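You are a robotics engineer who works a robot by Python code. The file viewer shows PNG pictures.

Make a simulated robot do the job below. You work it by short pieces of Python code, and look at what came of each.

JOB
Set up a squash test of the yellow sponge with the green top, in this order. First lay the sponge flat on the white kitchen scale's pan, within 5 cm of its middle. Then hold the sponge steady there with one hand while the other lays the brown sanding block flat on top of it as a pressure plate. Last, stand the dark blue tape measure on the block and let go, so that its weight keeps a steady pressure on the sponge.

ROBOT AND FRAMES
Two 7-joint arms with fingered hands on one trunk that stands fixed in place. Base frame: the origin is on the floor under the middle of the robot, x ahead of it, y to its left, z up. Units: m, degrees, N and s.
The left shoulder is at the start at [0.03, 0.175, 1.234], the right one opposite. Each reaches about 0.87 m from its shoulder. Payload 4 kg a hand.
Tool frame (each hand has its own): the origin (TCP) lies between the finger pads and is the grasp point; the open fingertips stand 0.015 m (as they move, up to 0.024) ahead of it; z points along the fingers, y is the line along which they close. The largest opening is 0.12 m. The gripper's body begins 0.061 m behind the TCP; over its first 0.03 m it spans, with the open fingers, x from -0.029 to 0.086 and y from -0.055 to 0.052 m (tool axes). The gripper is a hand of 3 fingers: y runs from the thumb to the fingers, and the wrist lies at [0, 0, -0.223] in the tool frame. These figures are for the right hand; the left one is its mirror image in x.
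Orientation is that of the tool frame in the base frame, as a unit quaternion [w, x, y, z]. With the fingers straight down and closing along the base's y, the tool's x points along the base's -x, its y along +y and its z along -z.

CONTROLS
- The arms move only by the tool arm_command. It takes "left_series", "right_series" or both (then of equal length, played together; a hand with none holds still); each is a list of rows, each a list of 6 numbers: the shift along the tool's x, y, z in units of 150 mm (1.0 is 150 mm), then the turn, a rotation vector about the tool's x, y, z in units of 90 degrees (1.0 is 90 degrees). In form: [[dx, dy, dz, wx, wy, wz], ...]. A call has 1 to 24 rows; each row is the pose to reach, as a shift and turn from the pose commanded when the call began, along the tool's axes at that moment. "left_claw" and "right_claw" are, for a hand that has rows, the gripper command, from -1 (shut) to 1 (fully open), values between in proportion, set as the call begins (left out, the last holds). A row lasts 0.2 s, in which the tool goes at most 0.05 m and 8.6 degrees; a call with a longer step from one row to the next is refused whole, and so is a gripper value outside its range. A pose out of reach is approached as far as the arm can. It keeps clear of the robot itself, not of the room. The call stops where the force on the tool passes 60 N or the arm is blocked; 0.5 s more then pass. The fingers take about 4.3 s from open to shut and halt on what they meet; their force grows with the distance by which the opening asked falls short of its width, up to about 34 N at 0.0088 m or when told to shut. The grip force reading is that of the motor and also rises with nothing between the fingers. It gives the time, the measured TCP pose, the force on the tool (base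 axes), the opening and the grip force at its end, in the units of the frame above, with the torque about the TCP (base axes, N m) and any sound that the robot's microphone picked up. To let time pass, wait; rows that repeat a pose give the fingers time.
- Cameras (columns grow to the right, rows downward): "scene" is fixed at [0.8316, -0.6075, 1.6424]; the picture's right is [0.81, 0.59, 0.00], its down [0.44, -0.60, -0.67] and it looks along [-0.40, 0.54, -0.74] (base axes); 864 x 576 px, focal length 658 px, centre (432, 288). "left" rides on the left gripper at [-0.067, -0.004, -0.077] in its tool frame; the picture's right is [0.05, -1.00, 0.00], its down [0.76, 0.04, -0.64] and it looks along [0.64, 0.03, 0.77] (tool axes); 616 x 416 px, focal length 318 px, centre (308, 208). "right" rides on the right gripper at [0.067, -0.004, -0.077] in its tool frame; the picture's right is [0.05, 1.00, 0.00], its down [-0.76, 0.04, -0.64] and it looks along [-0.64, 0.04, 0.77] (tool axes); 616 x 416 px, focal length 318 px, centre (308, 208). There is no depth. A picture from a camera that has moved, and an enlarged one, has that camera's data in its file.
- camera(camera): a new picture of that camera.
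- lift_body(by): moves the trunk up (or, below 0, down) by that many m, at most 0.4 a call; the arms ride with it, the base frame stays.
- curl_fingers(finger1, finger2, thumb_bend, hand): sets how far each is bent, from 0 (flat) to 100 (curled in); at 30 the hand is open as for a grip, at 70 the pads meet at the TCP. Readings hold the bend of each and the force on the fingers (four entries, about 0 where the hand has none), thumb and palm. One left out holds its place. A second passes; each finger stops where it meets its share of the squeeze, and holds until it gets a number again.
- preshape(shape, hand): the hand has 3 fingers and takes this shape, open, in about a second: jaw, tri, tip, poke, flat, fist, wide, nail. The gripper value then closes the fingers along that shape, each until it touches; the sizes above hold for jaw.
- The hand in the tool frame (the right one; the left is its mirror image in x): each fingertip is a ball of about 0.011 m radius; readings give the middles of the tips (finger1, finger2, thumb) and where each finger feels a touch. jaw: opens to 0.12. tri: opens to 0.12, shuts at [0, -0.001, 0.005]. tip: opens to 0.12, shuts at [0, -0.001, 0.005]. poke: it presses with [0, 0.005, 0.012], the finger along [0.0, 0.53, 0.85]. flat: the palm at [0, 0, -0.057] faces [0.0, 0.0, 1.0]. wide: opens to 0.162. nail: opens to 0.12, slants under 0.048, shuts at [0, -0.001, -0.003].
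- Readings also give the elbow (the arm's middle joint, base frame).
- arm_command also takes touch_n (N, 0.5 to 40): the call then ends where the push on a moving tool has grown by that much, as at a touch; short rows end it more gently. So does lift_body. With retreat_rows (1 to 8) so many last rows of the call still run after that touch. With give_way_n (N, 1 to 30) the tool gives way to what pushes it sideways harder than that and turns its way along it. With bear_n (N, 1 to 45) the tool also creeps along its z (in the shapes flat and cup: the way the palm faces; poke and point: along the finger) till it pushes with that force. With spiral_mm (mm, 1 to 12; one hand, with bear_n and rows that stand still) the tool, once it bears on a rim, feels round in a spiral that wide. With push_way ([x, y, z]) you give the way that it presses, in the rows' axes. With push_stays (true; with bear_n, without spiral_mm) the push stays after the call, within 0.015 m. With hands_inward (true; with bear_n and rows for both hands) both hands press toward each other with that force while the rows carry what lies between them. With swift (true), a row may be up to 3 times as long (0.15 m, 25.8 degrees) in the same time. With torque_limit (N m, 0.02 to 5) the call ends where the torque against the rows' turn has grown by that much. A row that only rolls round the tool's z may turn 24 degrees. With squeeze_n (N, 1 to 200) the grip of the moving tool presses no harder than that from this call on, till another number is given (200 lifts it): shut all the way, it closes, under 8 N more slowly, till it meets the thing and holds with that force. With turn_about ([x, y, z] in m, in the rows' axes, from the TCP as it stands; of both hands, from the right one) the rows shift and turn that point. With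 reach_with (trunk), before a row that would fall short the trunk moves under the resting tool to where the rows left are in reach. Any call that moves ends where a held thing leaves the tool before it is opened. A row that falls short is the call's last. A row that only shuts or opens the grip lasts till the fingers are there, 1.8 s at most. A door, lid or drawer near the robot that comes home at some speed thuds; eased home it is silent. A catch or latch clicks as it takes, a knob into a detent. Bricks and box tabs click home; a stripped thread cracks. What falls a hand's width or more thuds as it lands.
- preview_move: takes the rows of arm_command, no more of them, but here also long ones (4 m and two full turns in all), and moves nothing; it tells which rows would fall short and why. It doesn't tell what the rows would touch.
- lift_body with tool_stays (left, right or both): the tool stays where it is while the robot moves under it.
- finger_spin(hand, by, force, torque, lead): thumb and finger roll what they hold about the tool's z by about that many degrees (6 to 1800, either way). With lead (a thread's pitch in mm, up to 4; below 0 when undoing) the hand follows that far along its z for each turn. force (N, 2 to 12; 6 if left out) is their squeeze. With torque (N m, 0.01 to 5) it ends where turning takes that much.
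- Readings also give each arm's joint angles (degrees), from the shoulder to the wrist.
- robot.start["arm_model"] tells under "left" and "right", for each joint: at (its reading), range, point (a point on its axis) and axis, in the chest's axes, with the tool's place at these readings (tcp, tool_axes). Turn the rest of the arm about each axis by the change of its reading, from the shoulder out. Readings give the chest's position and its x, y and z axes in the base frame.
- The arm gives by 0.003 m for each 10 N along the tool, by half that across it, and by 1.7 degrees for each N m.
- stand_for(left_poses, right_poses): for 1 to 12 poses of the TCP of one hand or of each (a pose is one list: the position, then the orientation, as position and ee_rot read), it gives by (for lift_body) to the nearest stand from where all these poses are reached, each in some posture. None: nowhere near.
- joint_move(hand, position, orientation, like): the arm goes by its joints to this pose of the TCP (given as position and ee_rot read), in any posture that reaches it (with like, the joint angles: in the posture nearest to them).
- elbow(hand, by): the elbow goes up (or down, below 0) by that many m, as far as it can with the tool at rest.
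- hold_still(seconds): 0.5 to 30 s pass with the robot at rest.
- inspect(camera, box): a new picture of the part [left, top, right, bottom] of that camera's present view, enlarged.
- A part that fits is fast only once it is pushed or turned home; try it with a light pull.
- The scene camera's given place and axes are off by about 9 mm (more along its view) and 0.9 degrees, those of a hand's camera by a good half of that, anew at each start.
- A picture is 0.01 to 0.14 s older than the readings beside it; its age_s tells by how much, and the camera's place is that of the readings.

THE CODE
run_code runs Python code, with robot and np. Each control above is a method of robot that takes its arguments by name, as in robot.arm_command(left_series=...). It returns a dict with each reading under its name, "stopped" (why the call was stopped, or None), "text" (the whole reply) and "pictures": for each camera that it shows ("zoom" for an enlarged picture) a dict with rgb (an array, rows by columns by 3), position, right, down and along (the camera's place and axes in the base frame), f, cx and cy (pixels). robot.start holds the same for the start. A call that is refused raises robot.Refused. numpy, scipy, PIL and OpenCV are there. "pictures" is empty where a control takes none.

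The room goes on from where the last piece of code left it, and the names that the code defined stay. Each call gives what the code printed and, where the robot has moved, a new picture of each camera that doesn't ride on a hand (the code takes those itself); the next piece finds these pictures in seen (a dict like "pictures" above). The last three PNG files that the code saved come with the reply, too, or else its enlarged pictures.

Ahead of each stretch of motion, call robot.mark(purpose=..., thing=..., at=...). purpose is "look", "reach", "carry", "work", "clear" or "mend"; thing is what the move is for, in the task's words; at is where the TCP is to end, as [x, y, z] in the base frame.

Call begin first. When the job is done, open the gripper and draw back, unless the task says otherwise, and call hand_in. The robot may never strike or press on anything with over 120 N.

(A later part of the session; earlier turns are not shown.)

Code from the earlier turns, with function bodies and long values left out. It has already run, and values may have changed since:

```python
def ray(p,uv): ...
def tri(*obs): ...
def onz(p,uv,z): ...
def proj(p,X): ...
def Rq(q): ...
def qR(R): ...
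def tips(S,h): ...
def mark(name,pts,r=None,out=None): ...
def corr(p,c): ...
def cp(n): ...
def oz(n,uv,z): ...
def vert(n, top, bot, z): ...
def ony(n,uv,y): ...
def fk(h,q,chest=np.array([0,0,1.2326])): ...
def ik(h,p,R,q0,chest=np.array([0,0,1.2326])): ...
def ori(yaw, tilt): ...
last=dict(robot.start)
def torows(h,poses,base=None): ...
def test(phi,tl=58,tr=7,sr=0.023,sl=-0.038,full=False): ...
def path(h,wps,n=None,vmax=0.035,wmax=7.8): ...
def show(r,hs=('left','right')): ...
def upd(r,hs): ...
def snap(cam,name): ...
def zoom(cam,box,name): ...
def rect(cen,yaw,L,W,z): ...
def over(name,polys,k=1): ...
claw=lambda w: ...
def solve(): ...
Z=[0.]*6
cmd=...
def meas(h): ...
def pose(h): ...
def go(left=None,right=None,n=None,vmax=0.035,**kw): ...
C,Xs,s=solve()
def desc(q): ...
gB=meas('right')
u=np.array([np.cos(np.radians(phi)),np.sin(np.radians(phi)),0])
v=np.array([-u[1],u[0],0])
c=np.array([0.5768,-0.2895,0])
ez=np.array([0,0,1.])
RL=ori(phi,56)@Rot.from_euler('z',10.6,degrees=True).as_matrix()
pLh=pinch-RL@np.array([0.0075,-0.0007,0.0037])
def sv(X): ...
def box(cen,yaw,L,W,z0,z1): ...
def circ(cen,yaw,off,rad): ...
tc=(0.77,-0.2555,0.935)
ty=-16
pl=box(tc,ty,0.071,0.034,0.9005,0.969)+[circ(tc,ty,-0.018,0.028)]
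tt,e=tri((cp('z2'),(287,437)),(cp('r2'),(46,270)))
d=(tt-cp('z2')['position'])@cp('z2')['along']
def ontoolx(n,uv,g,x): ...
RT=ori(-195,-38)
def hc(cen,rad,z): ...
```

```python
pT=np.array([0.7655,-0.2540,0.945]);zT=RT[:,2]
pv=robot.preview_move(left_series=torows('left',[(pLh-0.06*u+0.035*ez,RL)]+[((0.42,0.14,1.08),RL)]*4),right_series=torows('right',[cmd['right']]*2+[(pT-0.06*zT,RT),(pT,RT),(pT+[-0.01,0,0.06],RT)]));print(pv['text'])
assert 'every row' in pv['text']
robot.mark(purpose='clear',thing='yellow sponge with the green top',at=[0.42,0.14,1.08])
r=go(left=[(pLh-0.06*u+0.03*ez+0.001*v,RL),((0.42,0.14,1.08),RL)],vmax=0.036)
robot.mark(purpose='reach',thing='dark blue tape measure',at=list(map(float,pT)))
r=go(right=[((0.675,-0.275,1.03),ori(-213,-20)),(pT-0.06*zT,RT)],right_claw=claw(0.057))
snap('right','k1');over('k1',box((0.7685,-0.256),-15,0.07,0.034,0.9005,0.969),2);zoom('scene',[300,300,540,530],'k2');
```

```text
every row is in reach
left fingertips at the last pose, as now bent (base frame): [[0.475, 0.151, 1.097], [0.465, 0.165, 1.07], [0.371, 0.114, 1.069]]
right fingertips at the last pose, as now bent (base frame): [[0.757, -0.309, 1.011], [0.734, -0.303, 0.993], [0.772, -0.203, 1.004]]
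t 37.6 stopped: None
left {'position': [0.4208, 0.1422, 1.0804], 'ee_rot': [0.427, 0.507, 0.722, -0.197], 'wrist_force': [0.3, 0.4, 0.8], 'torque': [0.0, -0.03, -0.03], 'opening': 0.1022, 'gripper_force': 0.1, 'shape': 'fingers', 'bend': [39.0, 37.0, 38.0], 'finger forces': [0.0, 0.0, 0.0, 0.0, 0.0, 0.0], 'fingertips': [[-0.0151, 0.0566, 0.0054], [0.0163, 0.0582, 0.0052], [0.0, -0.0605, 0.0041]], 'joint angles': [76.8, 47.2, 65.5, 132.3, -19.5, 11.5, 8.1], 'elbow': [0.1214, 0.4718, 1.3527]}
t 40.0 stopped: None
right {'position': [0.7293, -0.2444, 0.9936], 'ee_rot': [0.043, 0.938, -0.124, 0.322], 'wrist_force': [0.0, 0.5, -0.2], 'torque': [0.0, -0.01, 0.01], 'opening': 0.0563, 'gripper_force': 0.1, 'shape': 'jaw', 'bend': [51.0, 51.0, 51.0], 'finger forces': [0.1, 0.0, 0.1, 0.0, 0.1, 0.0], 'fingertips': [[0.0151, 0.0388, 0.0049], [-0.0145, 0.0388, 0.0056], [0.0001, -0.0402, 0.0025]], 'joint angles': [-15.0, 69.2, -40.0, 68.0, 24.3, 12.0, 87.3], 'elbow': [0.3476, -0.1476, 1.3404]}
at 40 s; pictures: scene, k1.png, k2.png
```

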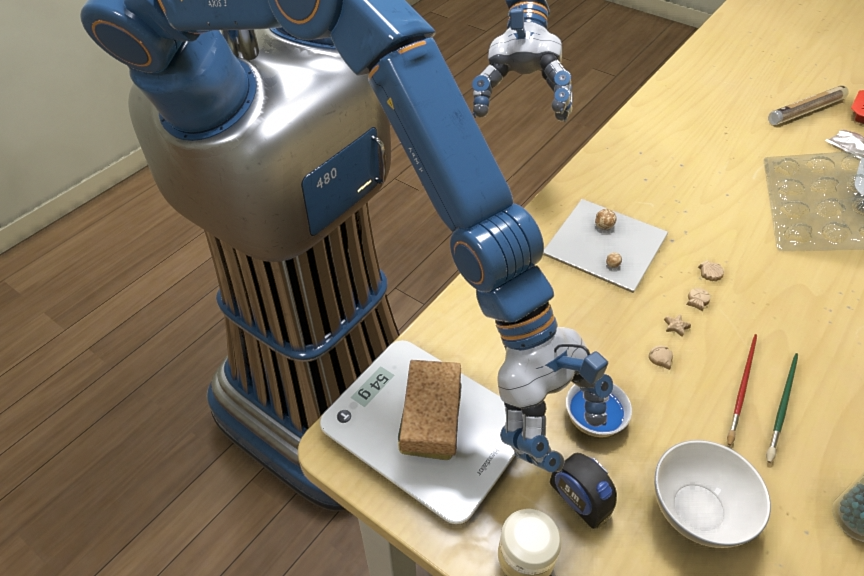

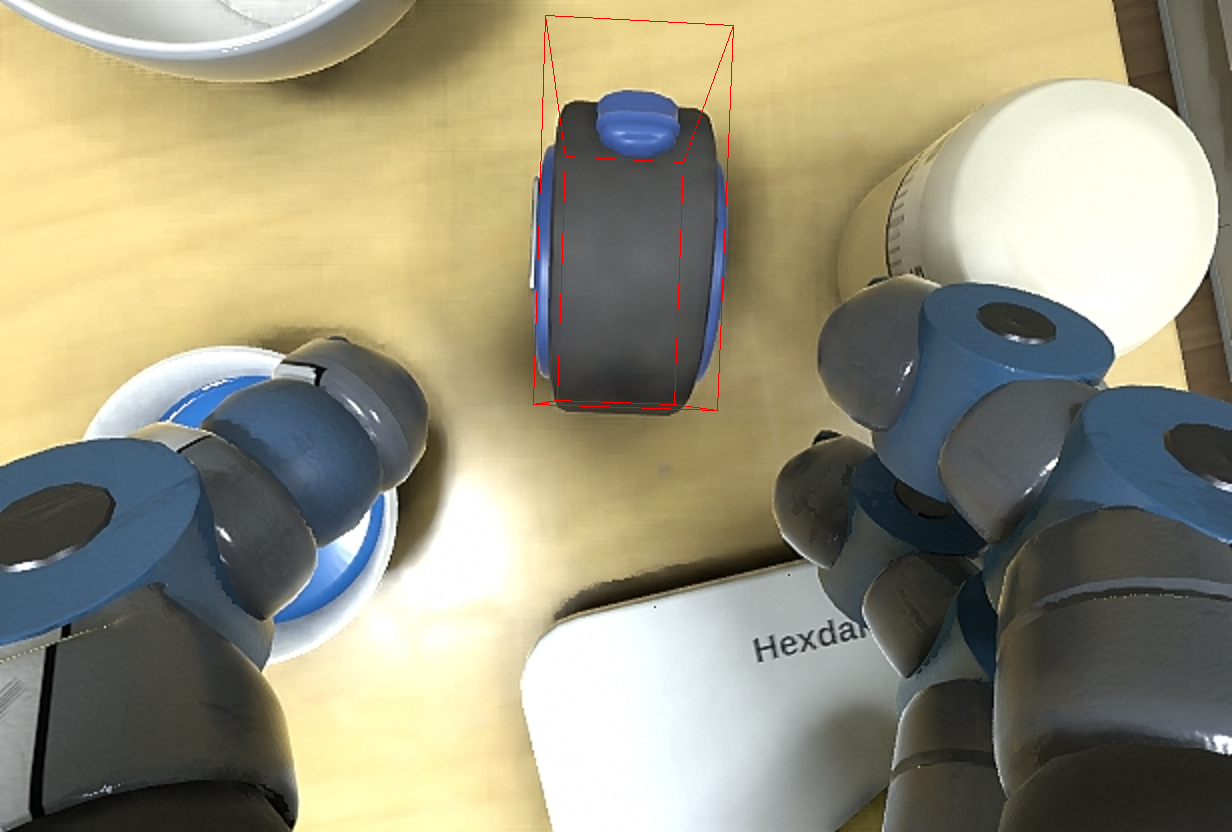

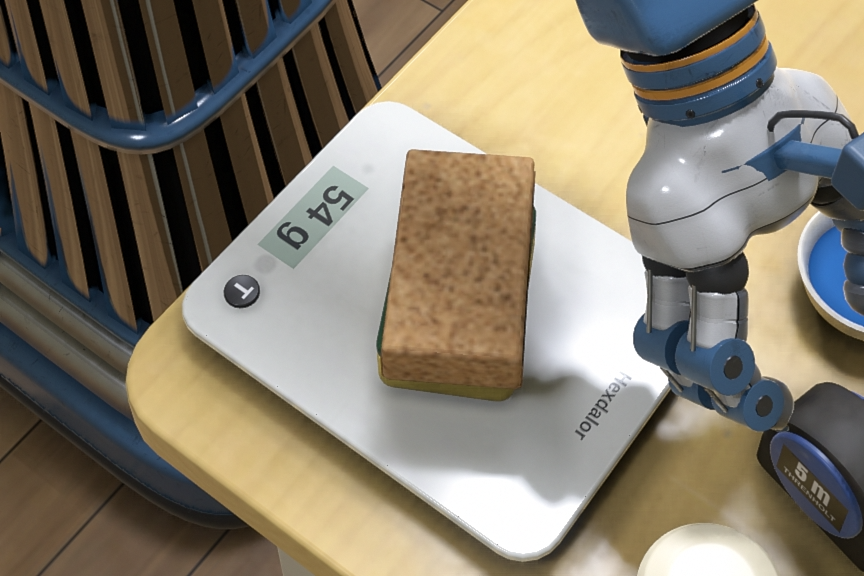

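```python
pT=np.array([0.7645,-0.2535,0.9435])
r=go(right=[(pT,RT)],vmax=0.018)
assert not r['stopped'] and np.linalg.norm(r['right_wrist_force'])<3 and max(r['right_finger forces'])<0.5
r=upd(robot.arm_command(right_series=[Z],right_claw=claw(0.02),squeeze_n=18),['right'])
gT=meas('right')
snap('right','k3');over('k3',box((0.768,-0.2555),-15,0.07,0.034,0.9005,0.969),2);zoom('scene',[470,380,680,570],'k4');
desc([oz('k2',q,0.976) for q in[(406,149),(381,356),(524,365),(535,157)]])
print([sv(oz('k2',q,0.92)) for q in[(379,384),(509,401)]],[sv(oz('k2',q,0.95)) for q in[(377,345),(536,212),(383,380),(521,388)]])
```

```text
t 42.0 stopped: None
right {'position': [0.7634, -0.2549, 0.9453], 'ee_rot': [0.042, 0.938, -0.121, 0.322], 'wrist_force': [0.2, 0.5, -0.1], 'torque': [0.01, 0.02, 0.03], 'opening': 0.0563, 'gripper_force': 0.1, 'shape': 'jaw', 'bend': [51.0, 51.0, 51.0], 'finger forces': [0.0, 0.1, 0.0, 0.0, 0.1, 0.0], 'fingertips': [[0.0151, 0.0388, 0.0049], [-0.0145, 0.0388, 0.0056], [0.0001, -0.0402, 0.0025]], 'joint angles': [-7.8, 80.9, -41.5, 48.5, 25.0, 18.4, 90.2], 'elbow': [0.3639, -0.1652, 1.2671]}
t 44.1 stopped: None
right {'position': [0.7632, -0.2546, 0.9455], 'ee_rot': [0.042, 0.938, -0.121, 0.322], 'wrist_force': [-0.5, -0.5, 0.5], 'mean force': [-0.07, -0.18, 0.28], 'torque': [0.02, -0.01, 0.03], 'opening': 0.0316, 'gripper_force': 17.4, 'shape': 'jaw', 'bend': [61.0, 61.0, 60.0], 'finger forces': [6.4, 6.1, 0.0, 0.1, 12.5, 0.0], 'fingertips': [[0.0151, 0.0253, 0.0043], [-0.0149, 0.0247, 0.0043], [0.0, -0.0234, 0.0014]], 'touch': [[0.0144, 0.0173, 0.0036], [-0.0149, 0.0169, 0.0044], [0.0, -0.0151, 0.0011]], 'joint angles': [-7.9, 80.7, -41.4, 48.9, 25.0, 18.1, 90.1], 'elbow': [0.3631, -0.1634, 1.2665]}
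[ 0.5793 -0.2904  0.976 ] [np.float64(0.0629), np.float64(0.1117), np.float64(0.0633), np.float64(0.1113)] -57.5
[array([ 0.0442, -0.0331,  0.92  ]), array([0.0461, 0.029 , 0.92  ])] [array([ 0.0399, -0.0335,  0.95  ]), array([-0.0404,  0.0335,  0.95  ]), array([ 0.0572, -0.0282,  0.95  ]), array([0.0541, 0.0346, 0.95  ])]
at 44 s; pictures: scene, k3.png, k4.png
```

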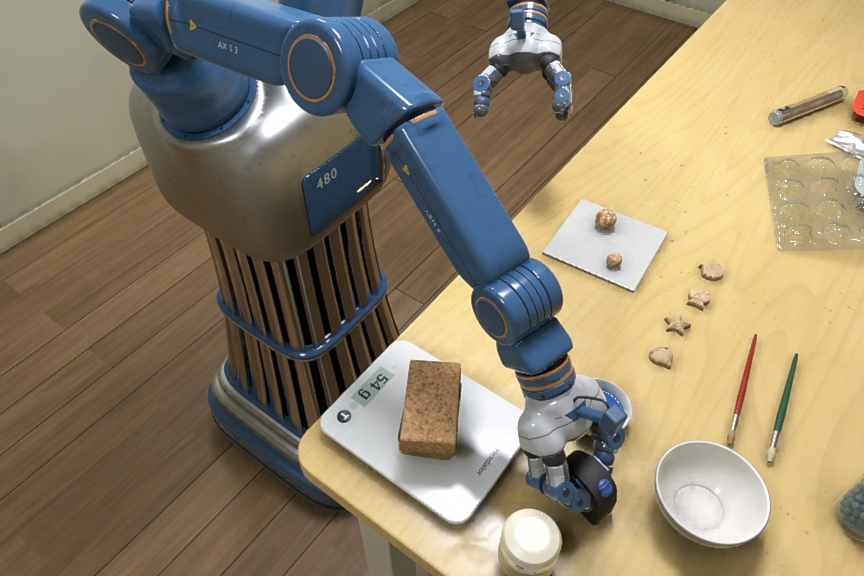

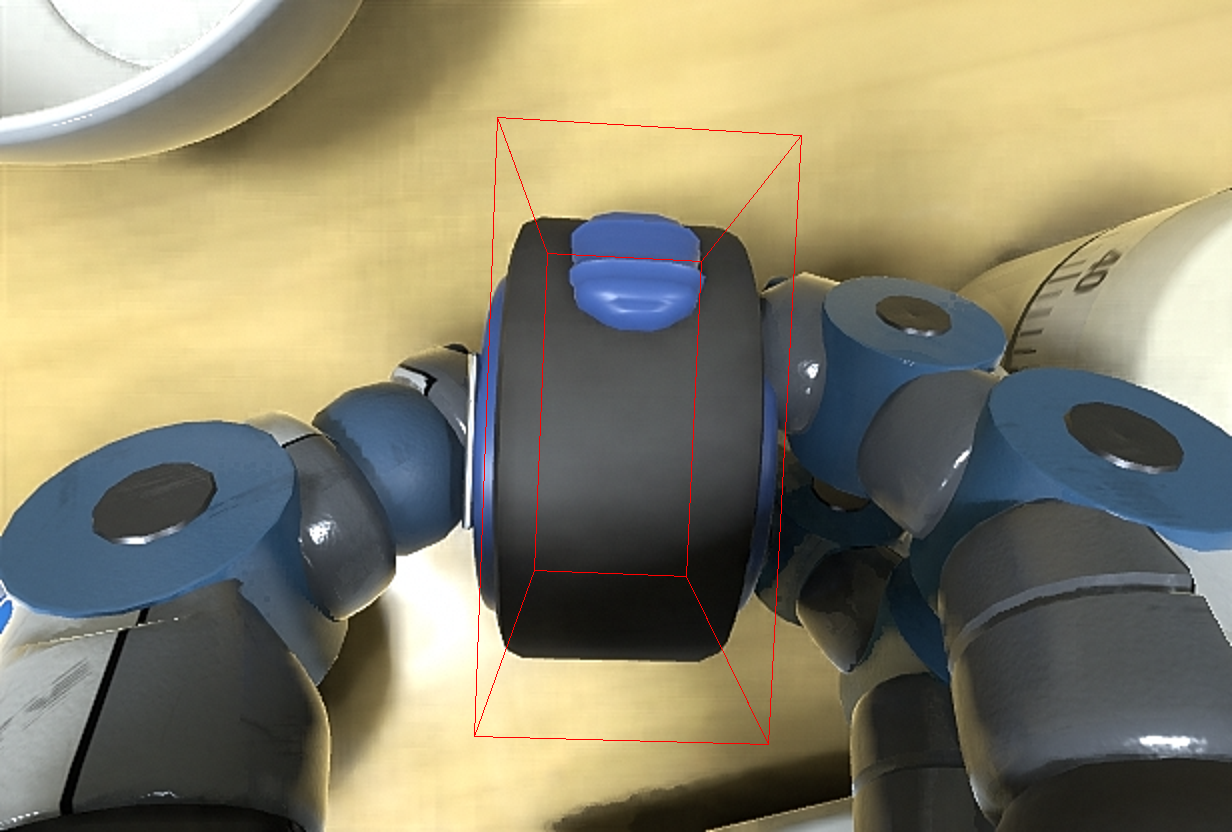

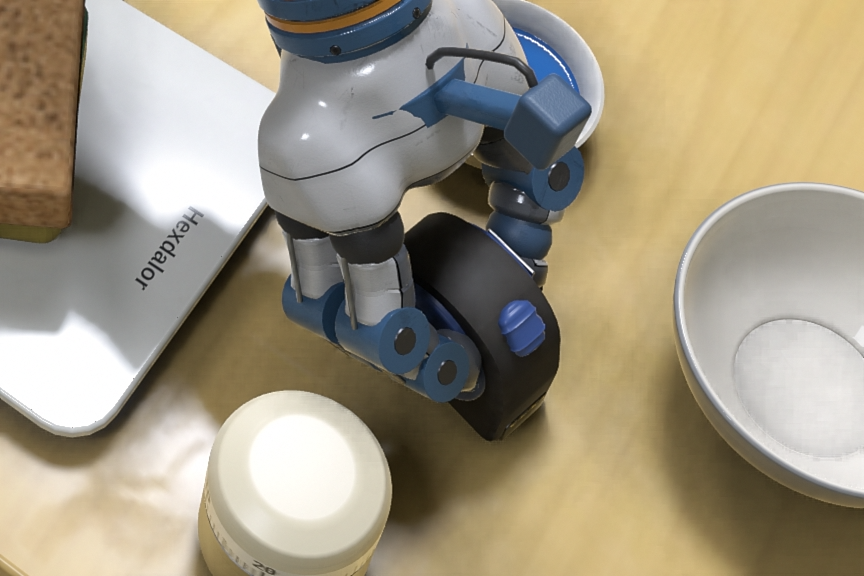

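```python
RP=ori(-239,-38);pP=c-0.007*u+0.0012*v
robot.mark(purpose='carry',thing='dark blue tape measure',at=list(map(float,pP+1.02*ez)))
r=go(right=[((0.757,-0.252,1.0),RT),((0.69,-0.262,1.052),ori(-212,-38)),(pP+[0.008,0,1.046],ori(-237,-38)),(pP+1.029*ez,RP)],vmax=0.028)
snap('right','l1');over('l1',[rect((0.5785,-0.2895),-58,0.11,0.063,0.976)],2);zoom('scene',[300,280,540,510],'l2');snap('left','l3');print(sv(r['right_position']))
```

```text
t 46.8 stopped: None
right {'position': [0.5736, -0.2853, 1.0308], 'ee_rot': [0.16, 0.821, -0.468, 0.285], 'wrist_force': [0.0, -0.3, -2.9], 'torque': [0.01, 0.0, 0.0], 'opening': 0.0303, 'gripper_force': 17.8, 'shape': 'jaw', 'bend': [61.0, 61.0, 60.0], 'finger forces': [6.6, 7.6, 0.0, 0.0, 14.2, 0.0], 'fingertips': [[0.0151, 0.0253, 0.0043], [-0.015, 0.024, 0.0039], [0.0003, -0.0253, 0.0019]], 'touch': [[0.0152, 0.0174, 0.0033], [-0.0146, 0.016, 0.0047], [0.0004, -0.0159, 0.0021]], 'joint angles': [-43.6, 76.5, -71.9, 98.2, 36.0, 20.9, 128.4], 'elbow': [0.2936, -0.0089, 1.3664]}
[-5.2000e-03 -6.0000e-04  1.0308e+00]
at 47 s; pictures: scene, l1.png, l2.png, l3.png
```

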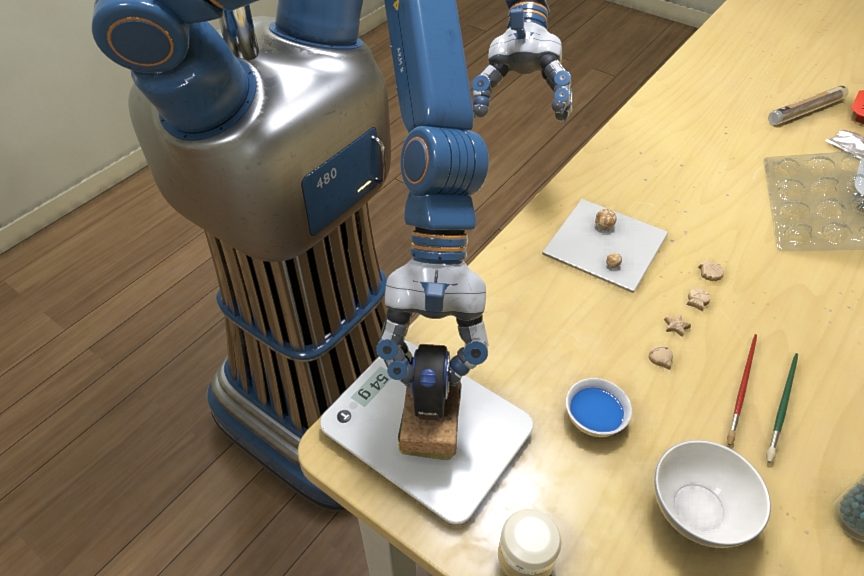

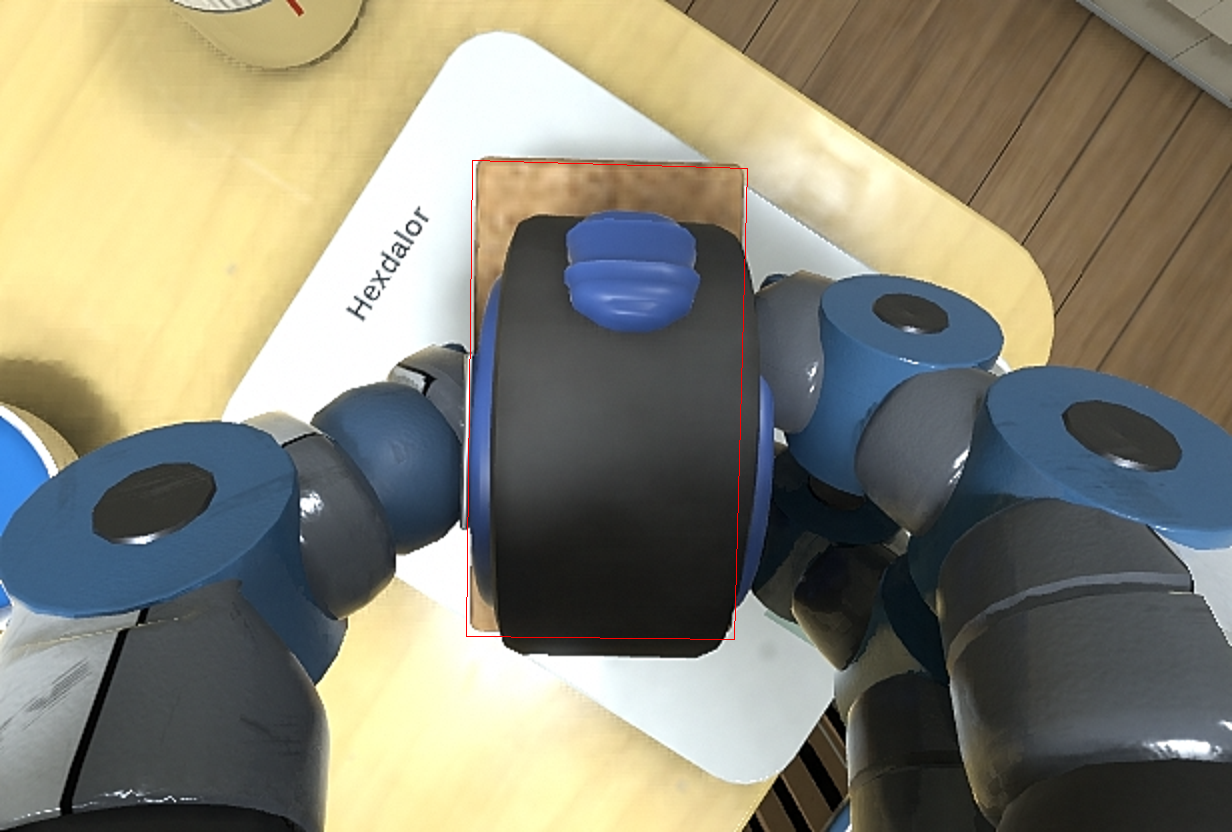

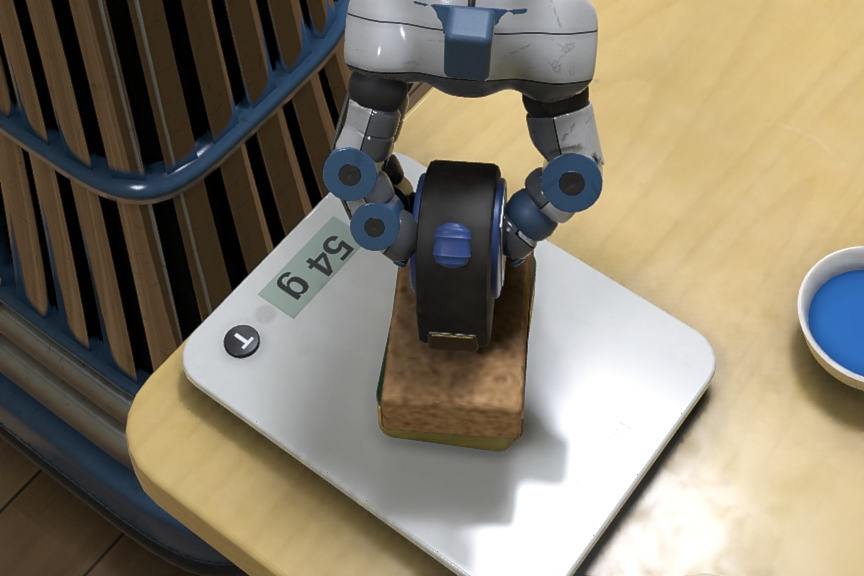

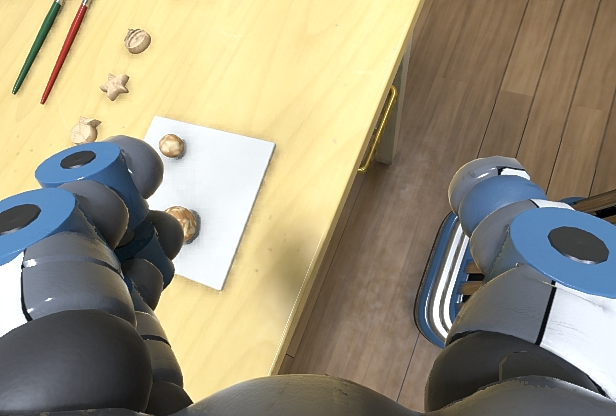

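```python
pP=c-0.0075*u+0.0025*v
r=go(right=[(pP+1.016*ez,RP)],n=6,touch_n=3)
print(sv(r['right_position']));zoom('scene',[300,280,540,510],'l2');
```

```text
t 48.3 stopped: stopped in row 5 (right hand): the force on the tool changed by as much as was asked; the commanded pose now lies on the row's line, as far along as the tool got
right {'position': [0.5743, -0.2835, 1.0247], 'ee_rot': [0.16, 0.821, -0.468, 0.283], 'wrist_force': [0.4, 0.2, -1.0], 'torque': [0.01, 0.02, -0.02], 'opening': 0.0305, 'gripper_force': 18.6, 'shape': 'jaw', 'bend': [61.0, 61.0, 60.0], 'finger forces': [6.9, 7.6, 0.0, 0.1, 14.7, 0.1], 'fingertips': [[0.0167, 0.0255, 0.0036], [-0.015, 0.024, 0.0039], [0.0003, -0.0253, 0.0019]], 'touch': [[0.016, 0.017, 0.0042], [-0.0152, 0.016, 0.0038], [0.0004, -0.0163, 0.0026]], 'joint angles': [-43.4, 77.1, -71.5, 98.1, 36.3, 20.6, 128.6], 'elbow': [0.29, -0.009, 1.3644]}
[-6.4000e-03  9.0000e-04  1.0247e+00]
at 48 s; pictures: scene, l2.png
```

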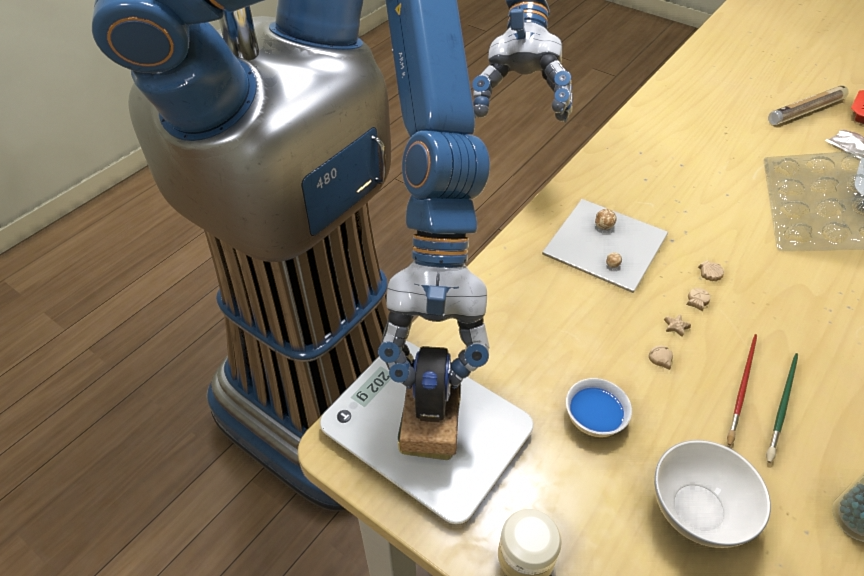

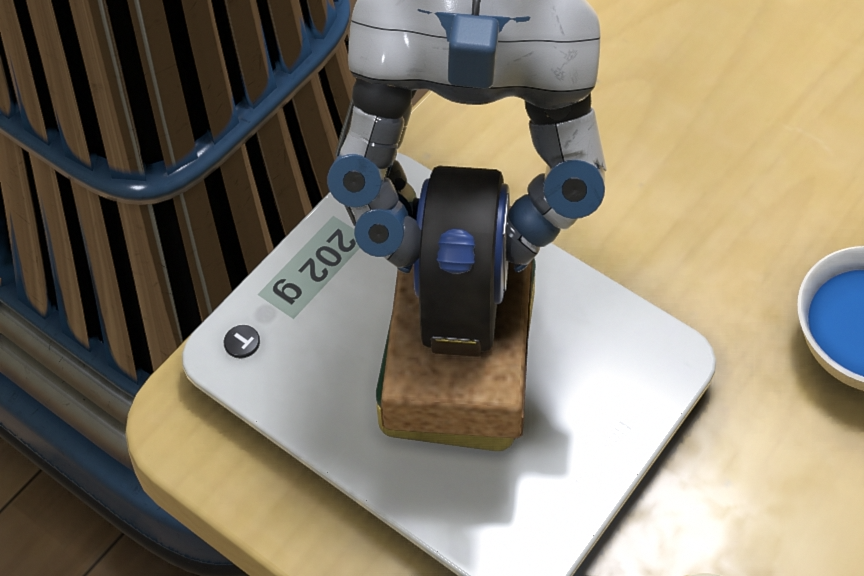

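```python
p0,Rc=cmd['right']
robot.mark(purpose='clear',thing='dark blue tape measure',at=[0.43,-0.25,1.17])
r=go(right=[(p0-0.001*ez,Rc)],n=1,right_claw=claw(0.075))
zoom('scene',[300,280,540,510],'l2');snap('right','l1');
```

```text
t 49.0 stopped: None
right {'position': [0.5744, -0.2835, 1.0238], 'ee_rot': [0.16, 0.821, -0.468, 0.284], 'wrist_force': [0.4, -0.6, 0.8], 'torque': [0.0, 0.0, 0.02], 'opening': 0.0332, 'gripper_force': 0.0, 'shape': 'jaw', 'bend': [60.0, 60.0, 59.0], 'finger forces': [0.5, 0.5, 0.1, 0.0, 1.2, 0.0], 'fingertips': [[0.0162, 0.0257, 0.0033], [-0.0148, 0.0251, 0.0046], [-0.0007, -0.0269, 0.0026]], 'touch': [[0.0157, 0.0155, 0.0036], [-0.0149, 0.0158, 0.0043], [0.0, -0.0166, 0.0017]], 'joint angles': [-43.3, 77.3, -71.5, 97.9, 36.3, 20.5, 128.6], 'elbow': [0.2927, -0.0088, 1.3629]}
at 50 s; pictures: scene, l2.png, l1.png
```

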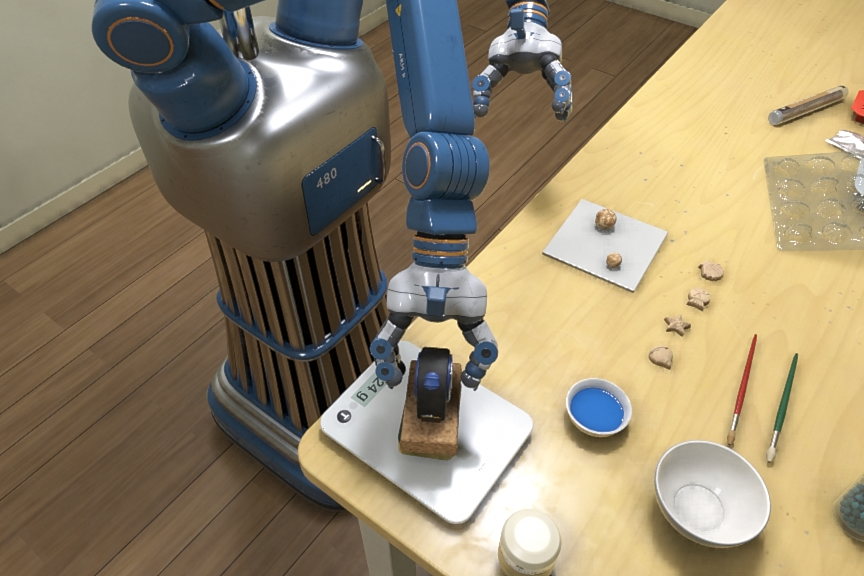

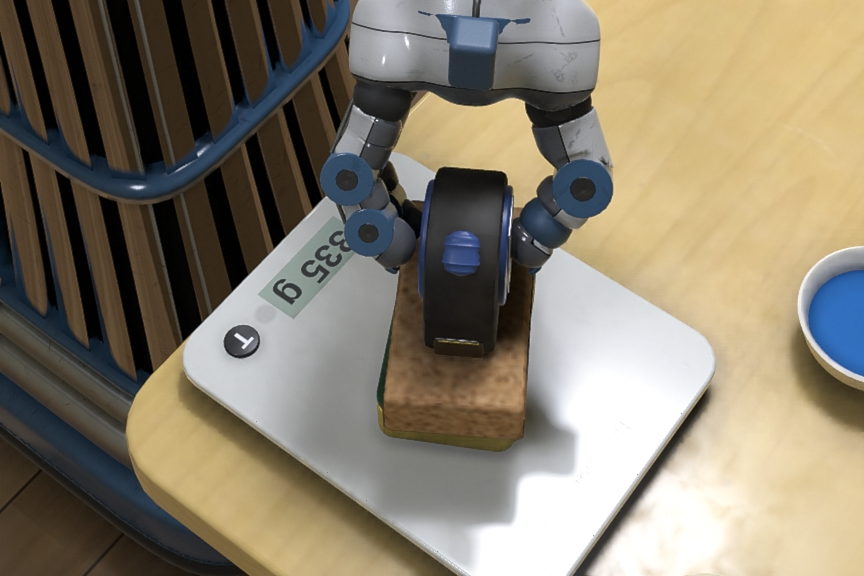

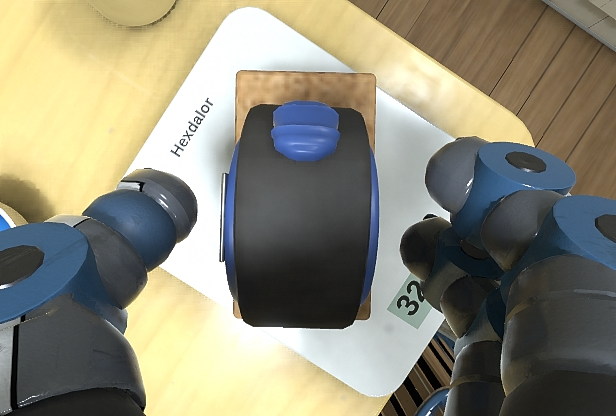

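```python
zoom('scene',[350,320,510,480],'m0')
p0,Rc=cmd['right'];pe=p0-0.11*u+0.16*ez
robot.mark(purpose='clear',thing='dark blue tape measure',at=list(map(float,pe)))
r=go(right=[(pe,Rc)],right_claw=1,vmax=0.03)
zoom('scene',[350,320,510,480],'m1');snap('right','m2');
```

```text
t 52.3 stopped: None
right {'position': [0.5175, -0.1881, 1.1813], 'ee_rot': [0.16, 0.821, -0.468, 0.284], 'wrist_force': [-0.4, -0.2, -1.2], 'torque': [0.01, -0.03, -0.01], 'opening': 0.1179, 'gripper_force': 0.0, 'shape': 'jaw', 'bend': [31.0, 31.0, 31.0], 'finger forces': [0.1, 0.0, 0.1, 0.1, 0.1, 0.0], 'fingertips': [[0.0164, 0.0701, 0.0045], [-0.0146, 0.0704, 0.0046], [-0.0007, -0.072, 0.0026]], 'joint angles': [-69.7, 71.9, -88.2, 105.1, 29.3, 41.3, 133.6], 'elbow': [0.1757, 0.0564, 1.4303]}
at 52 s; pictures: scene, m0.png, m1.png, m2.png
```

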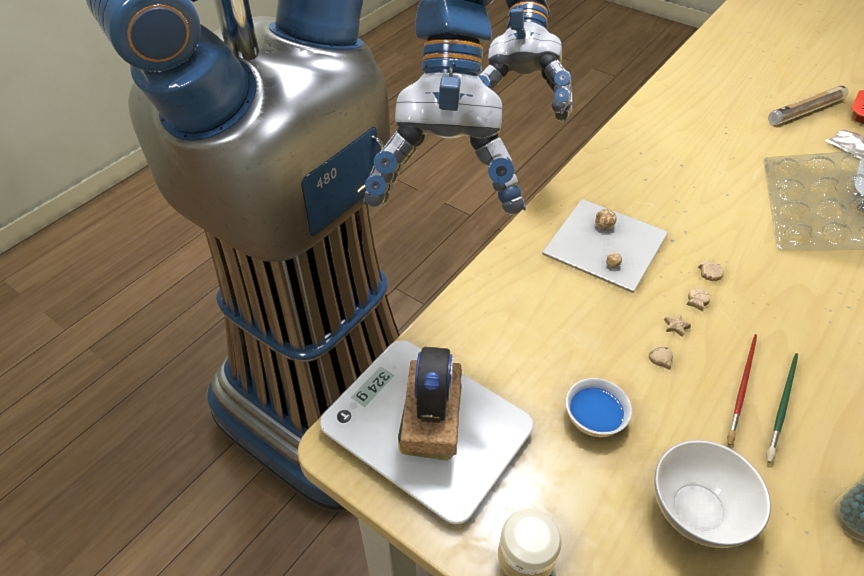

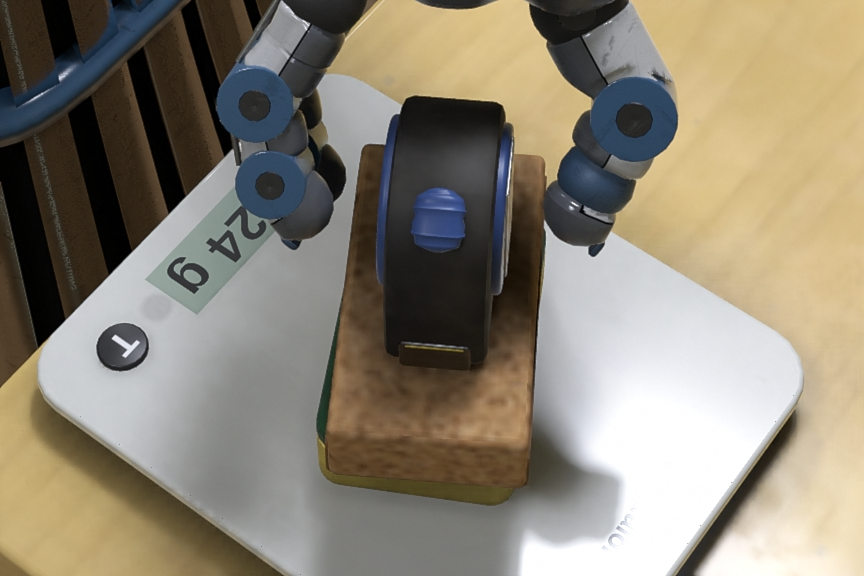

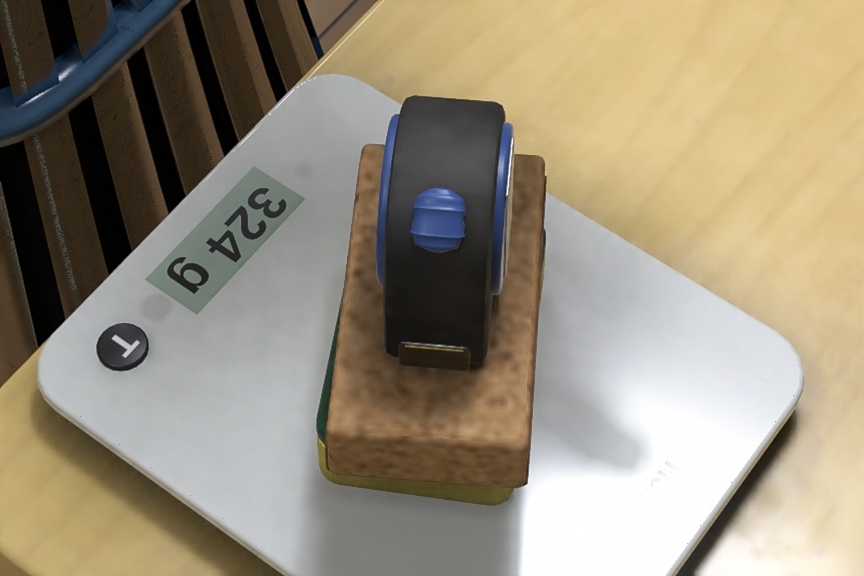

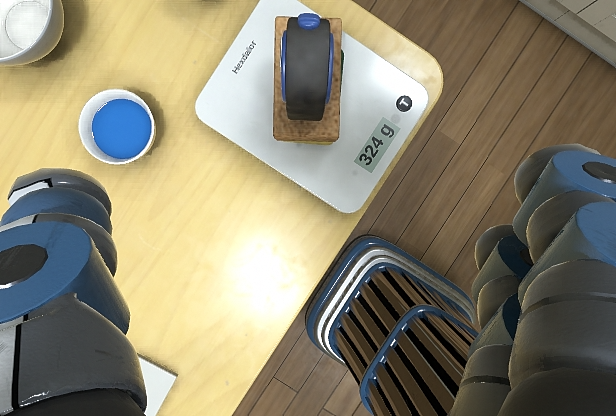

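Request:
hand_in()

```text
Handed in.
```

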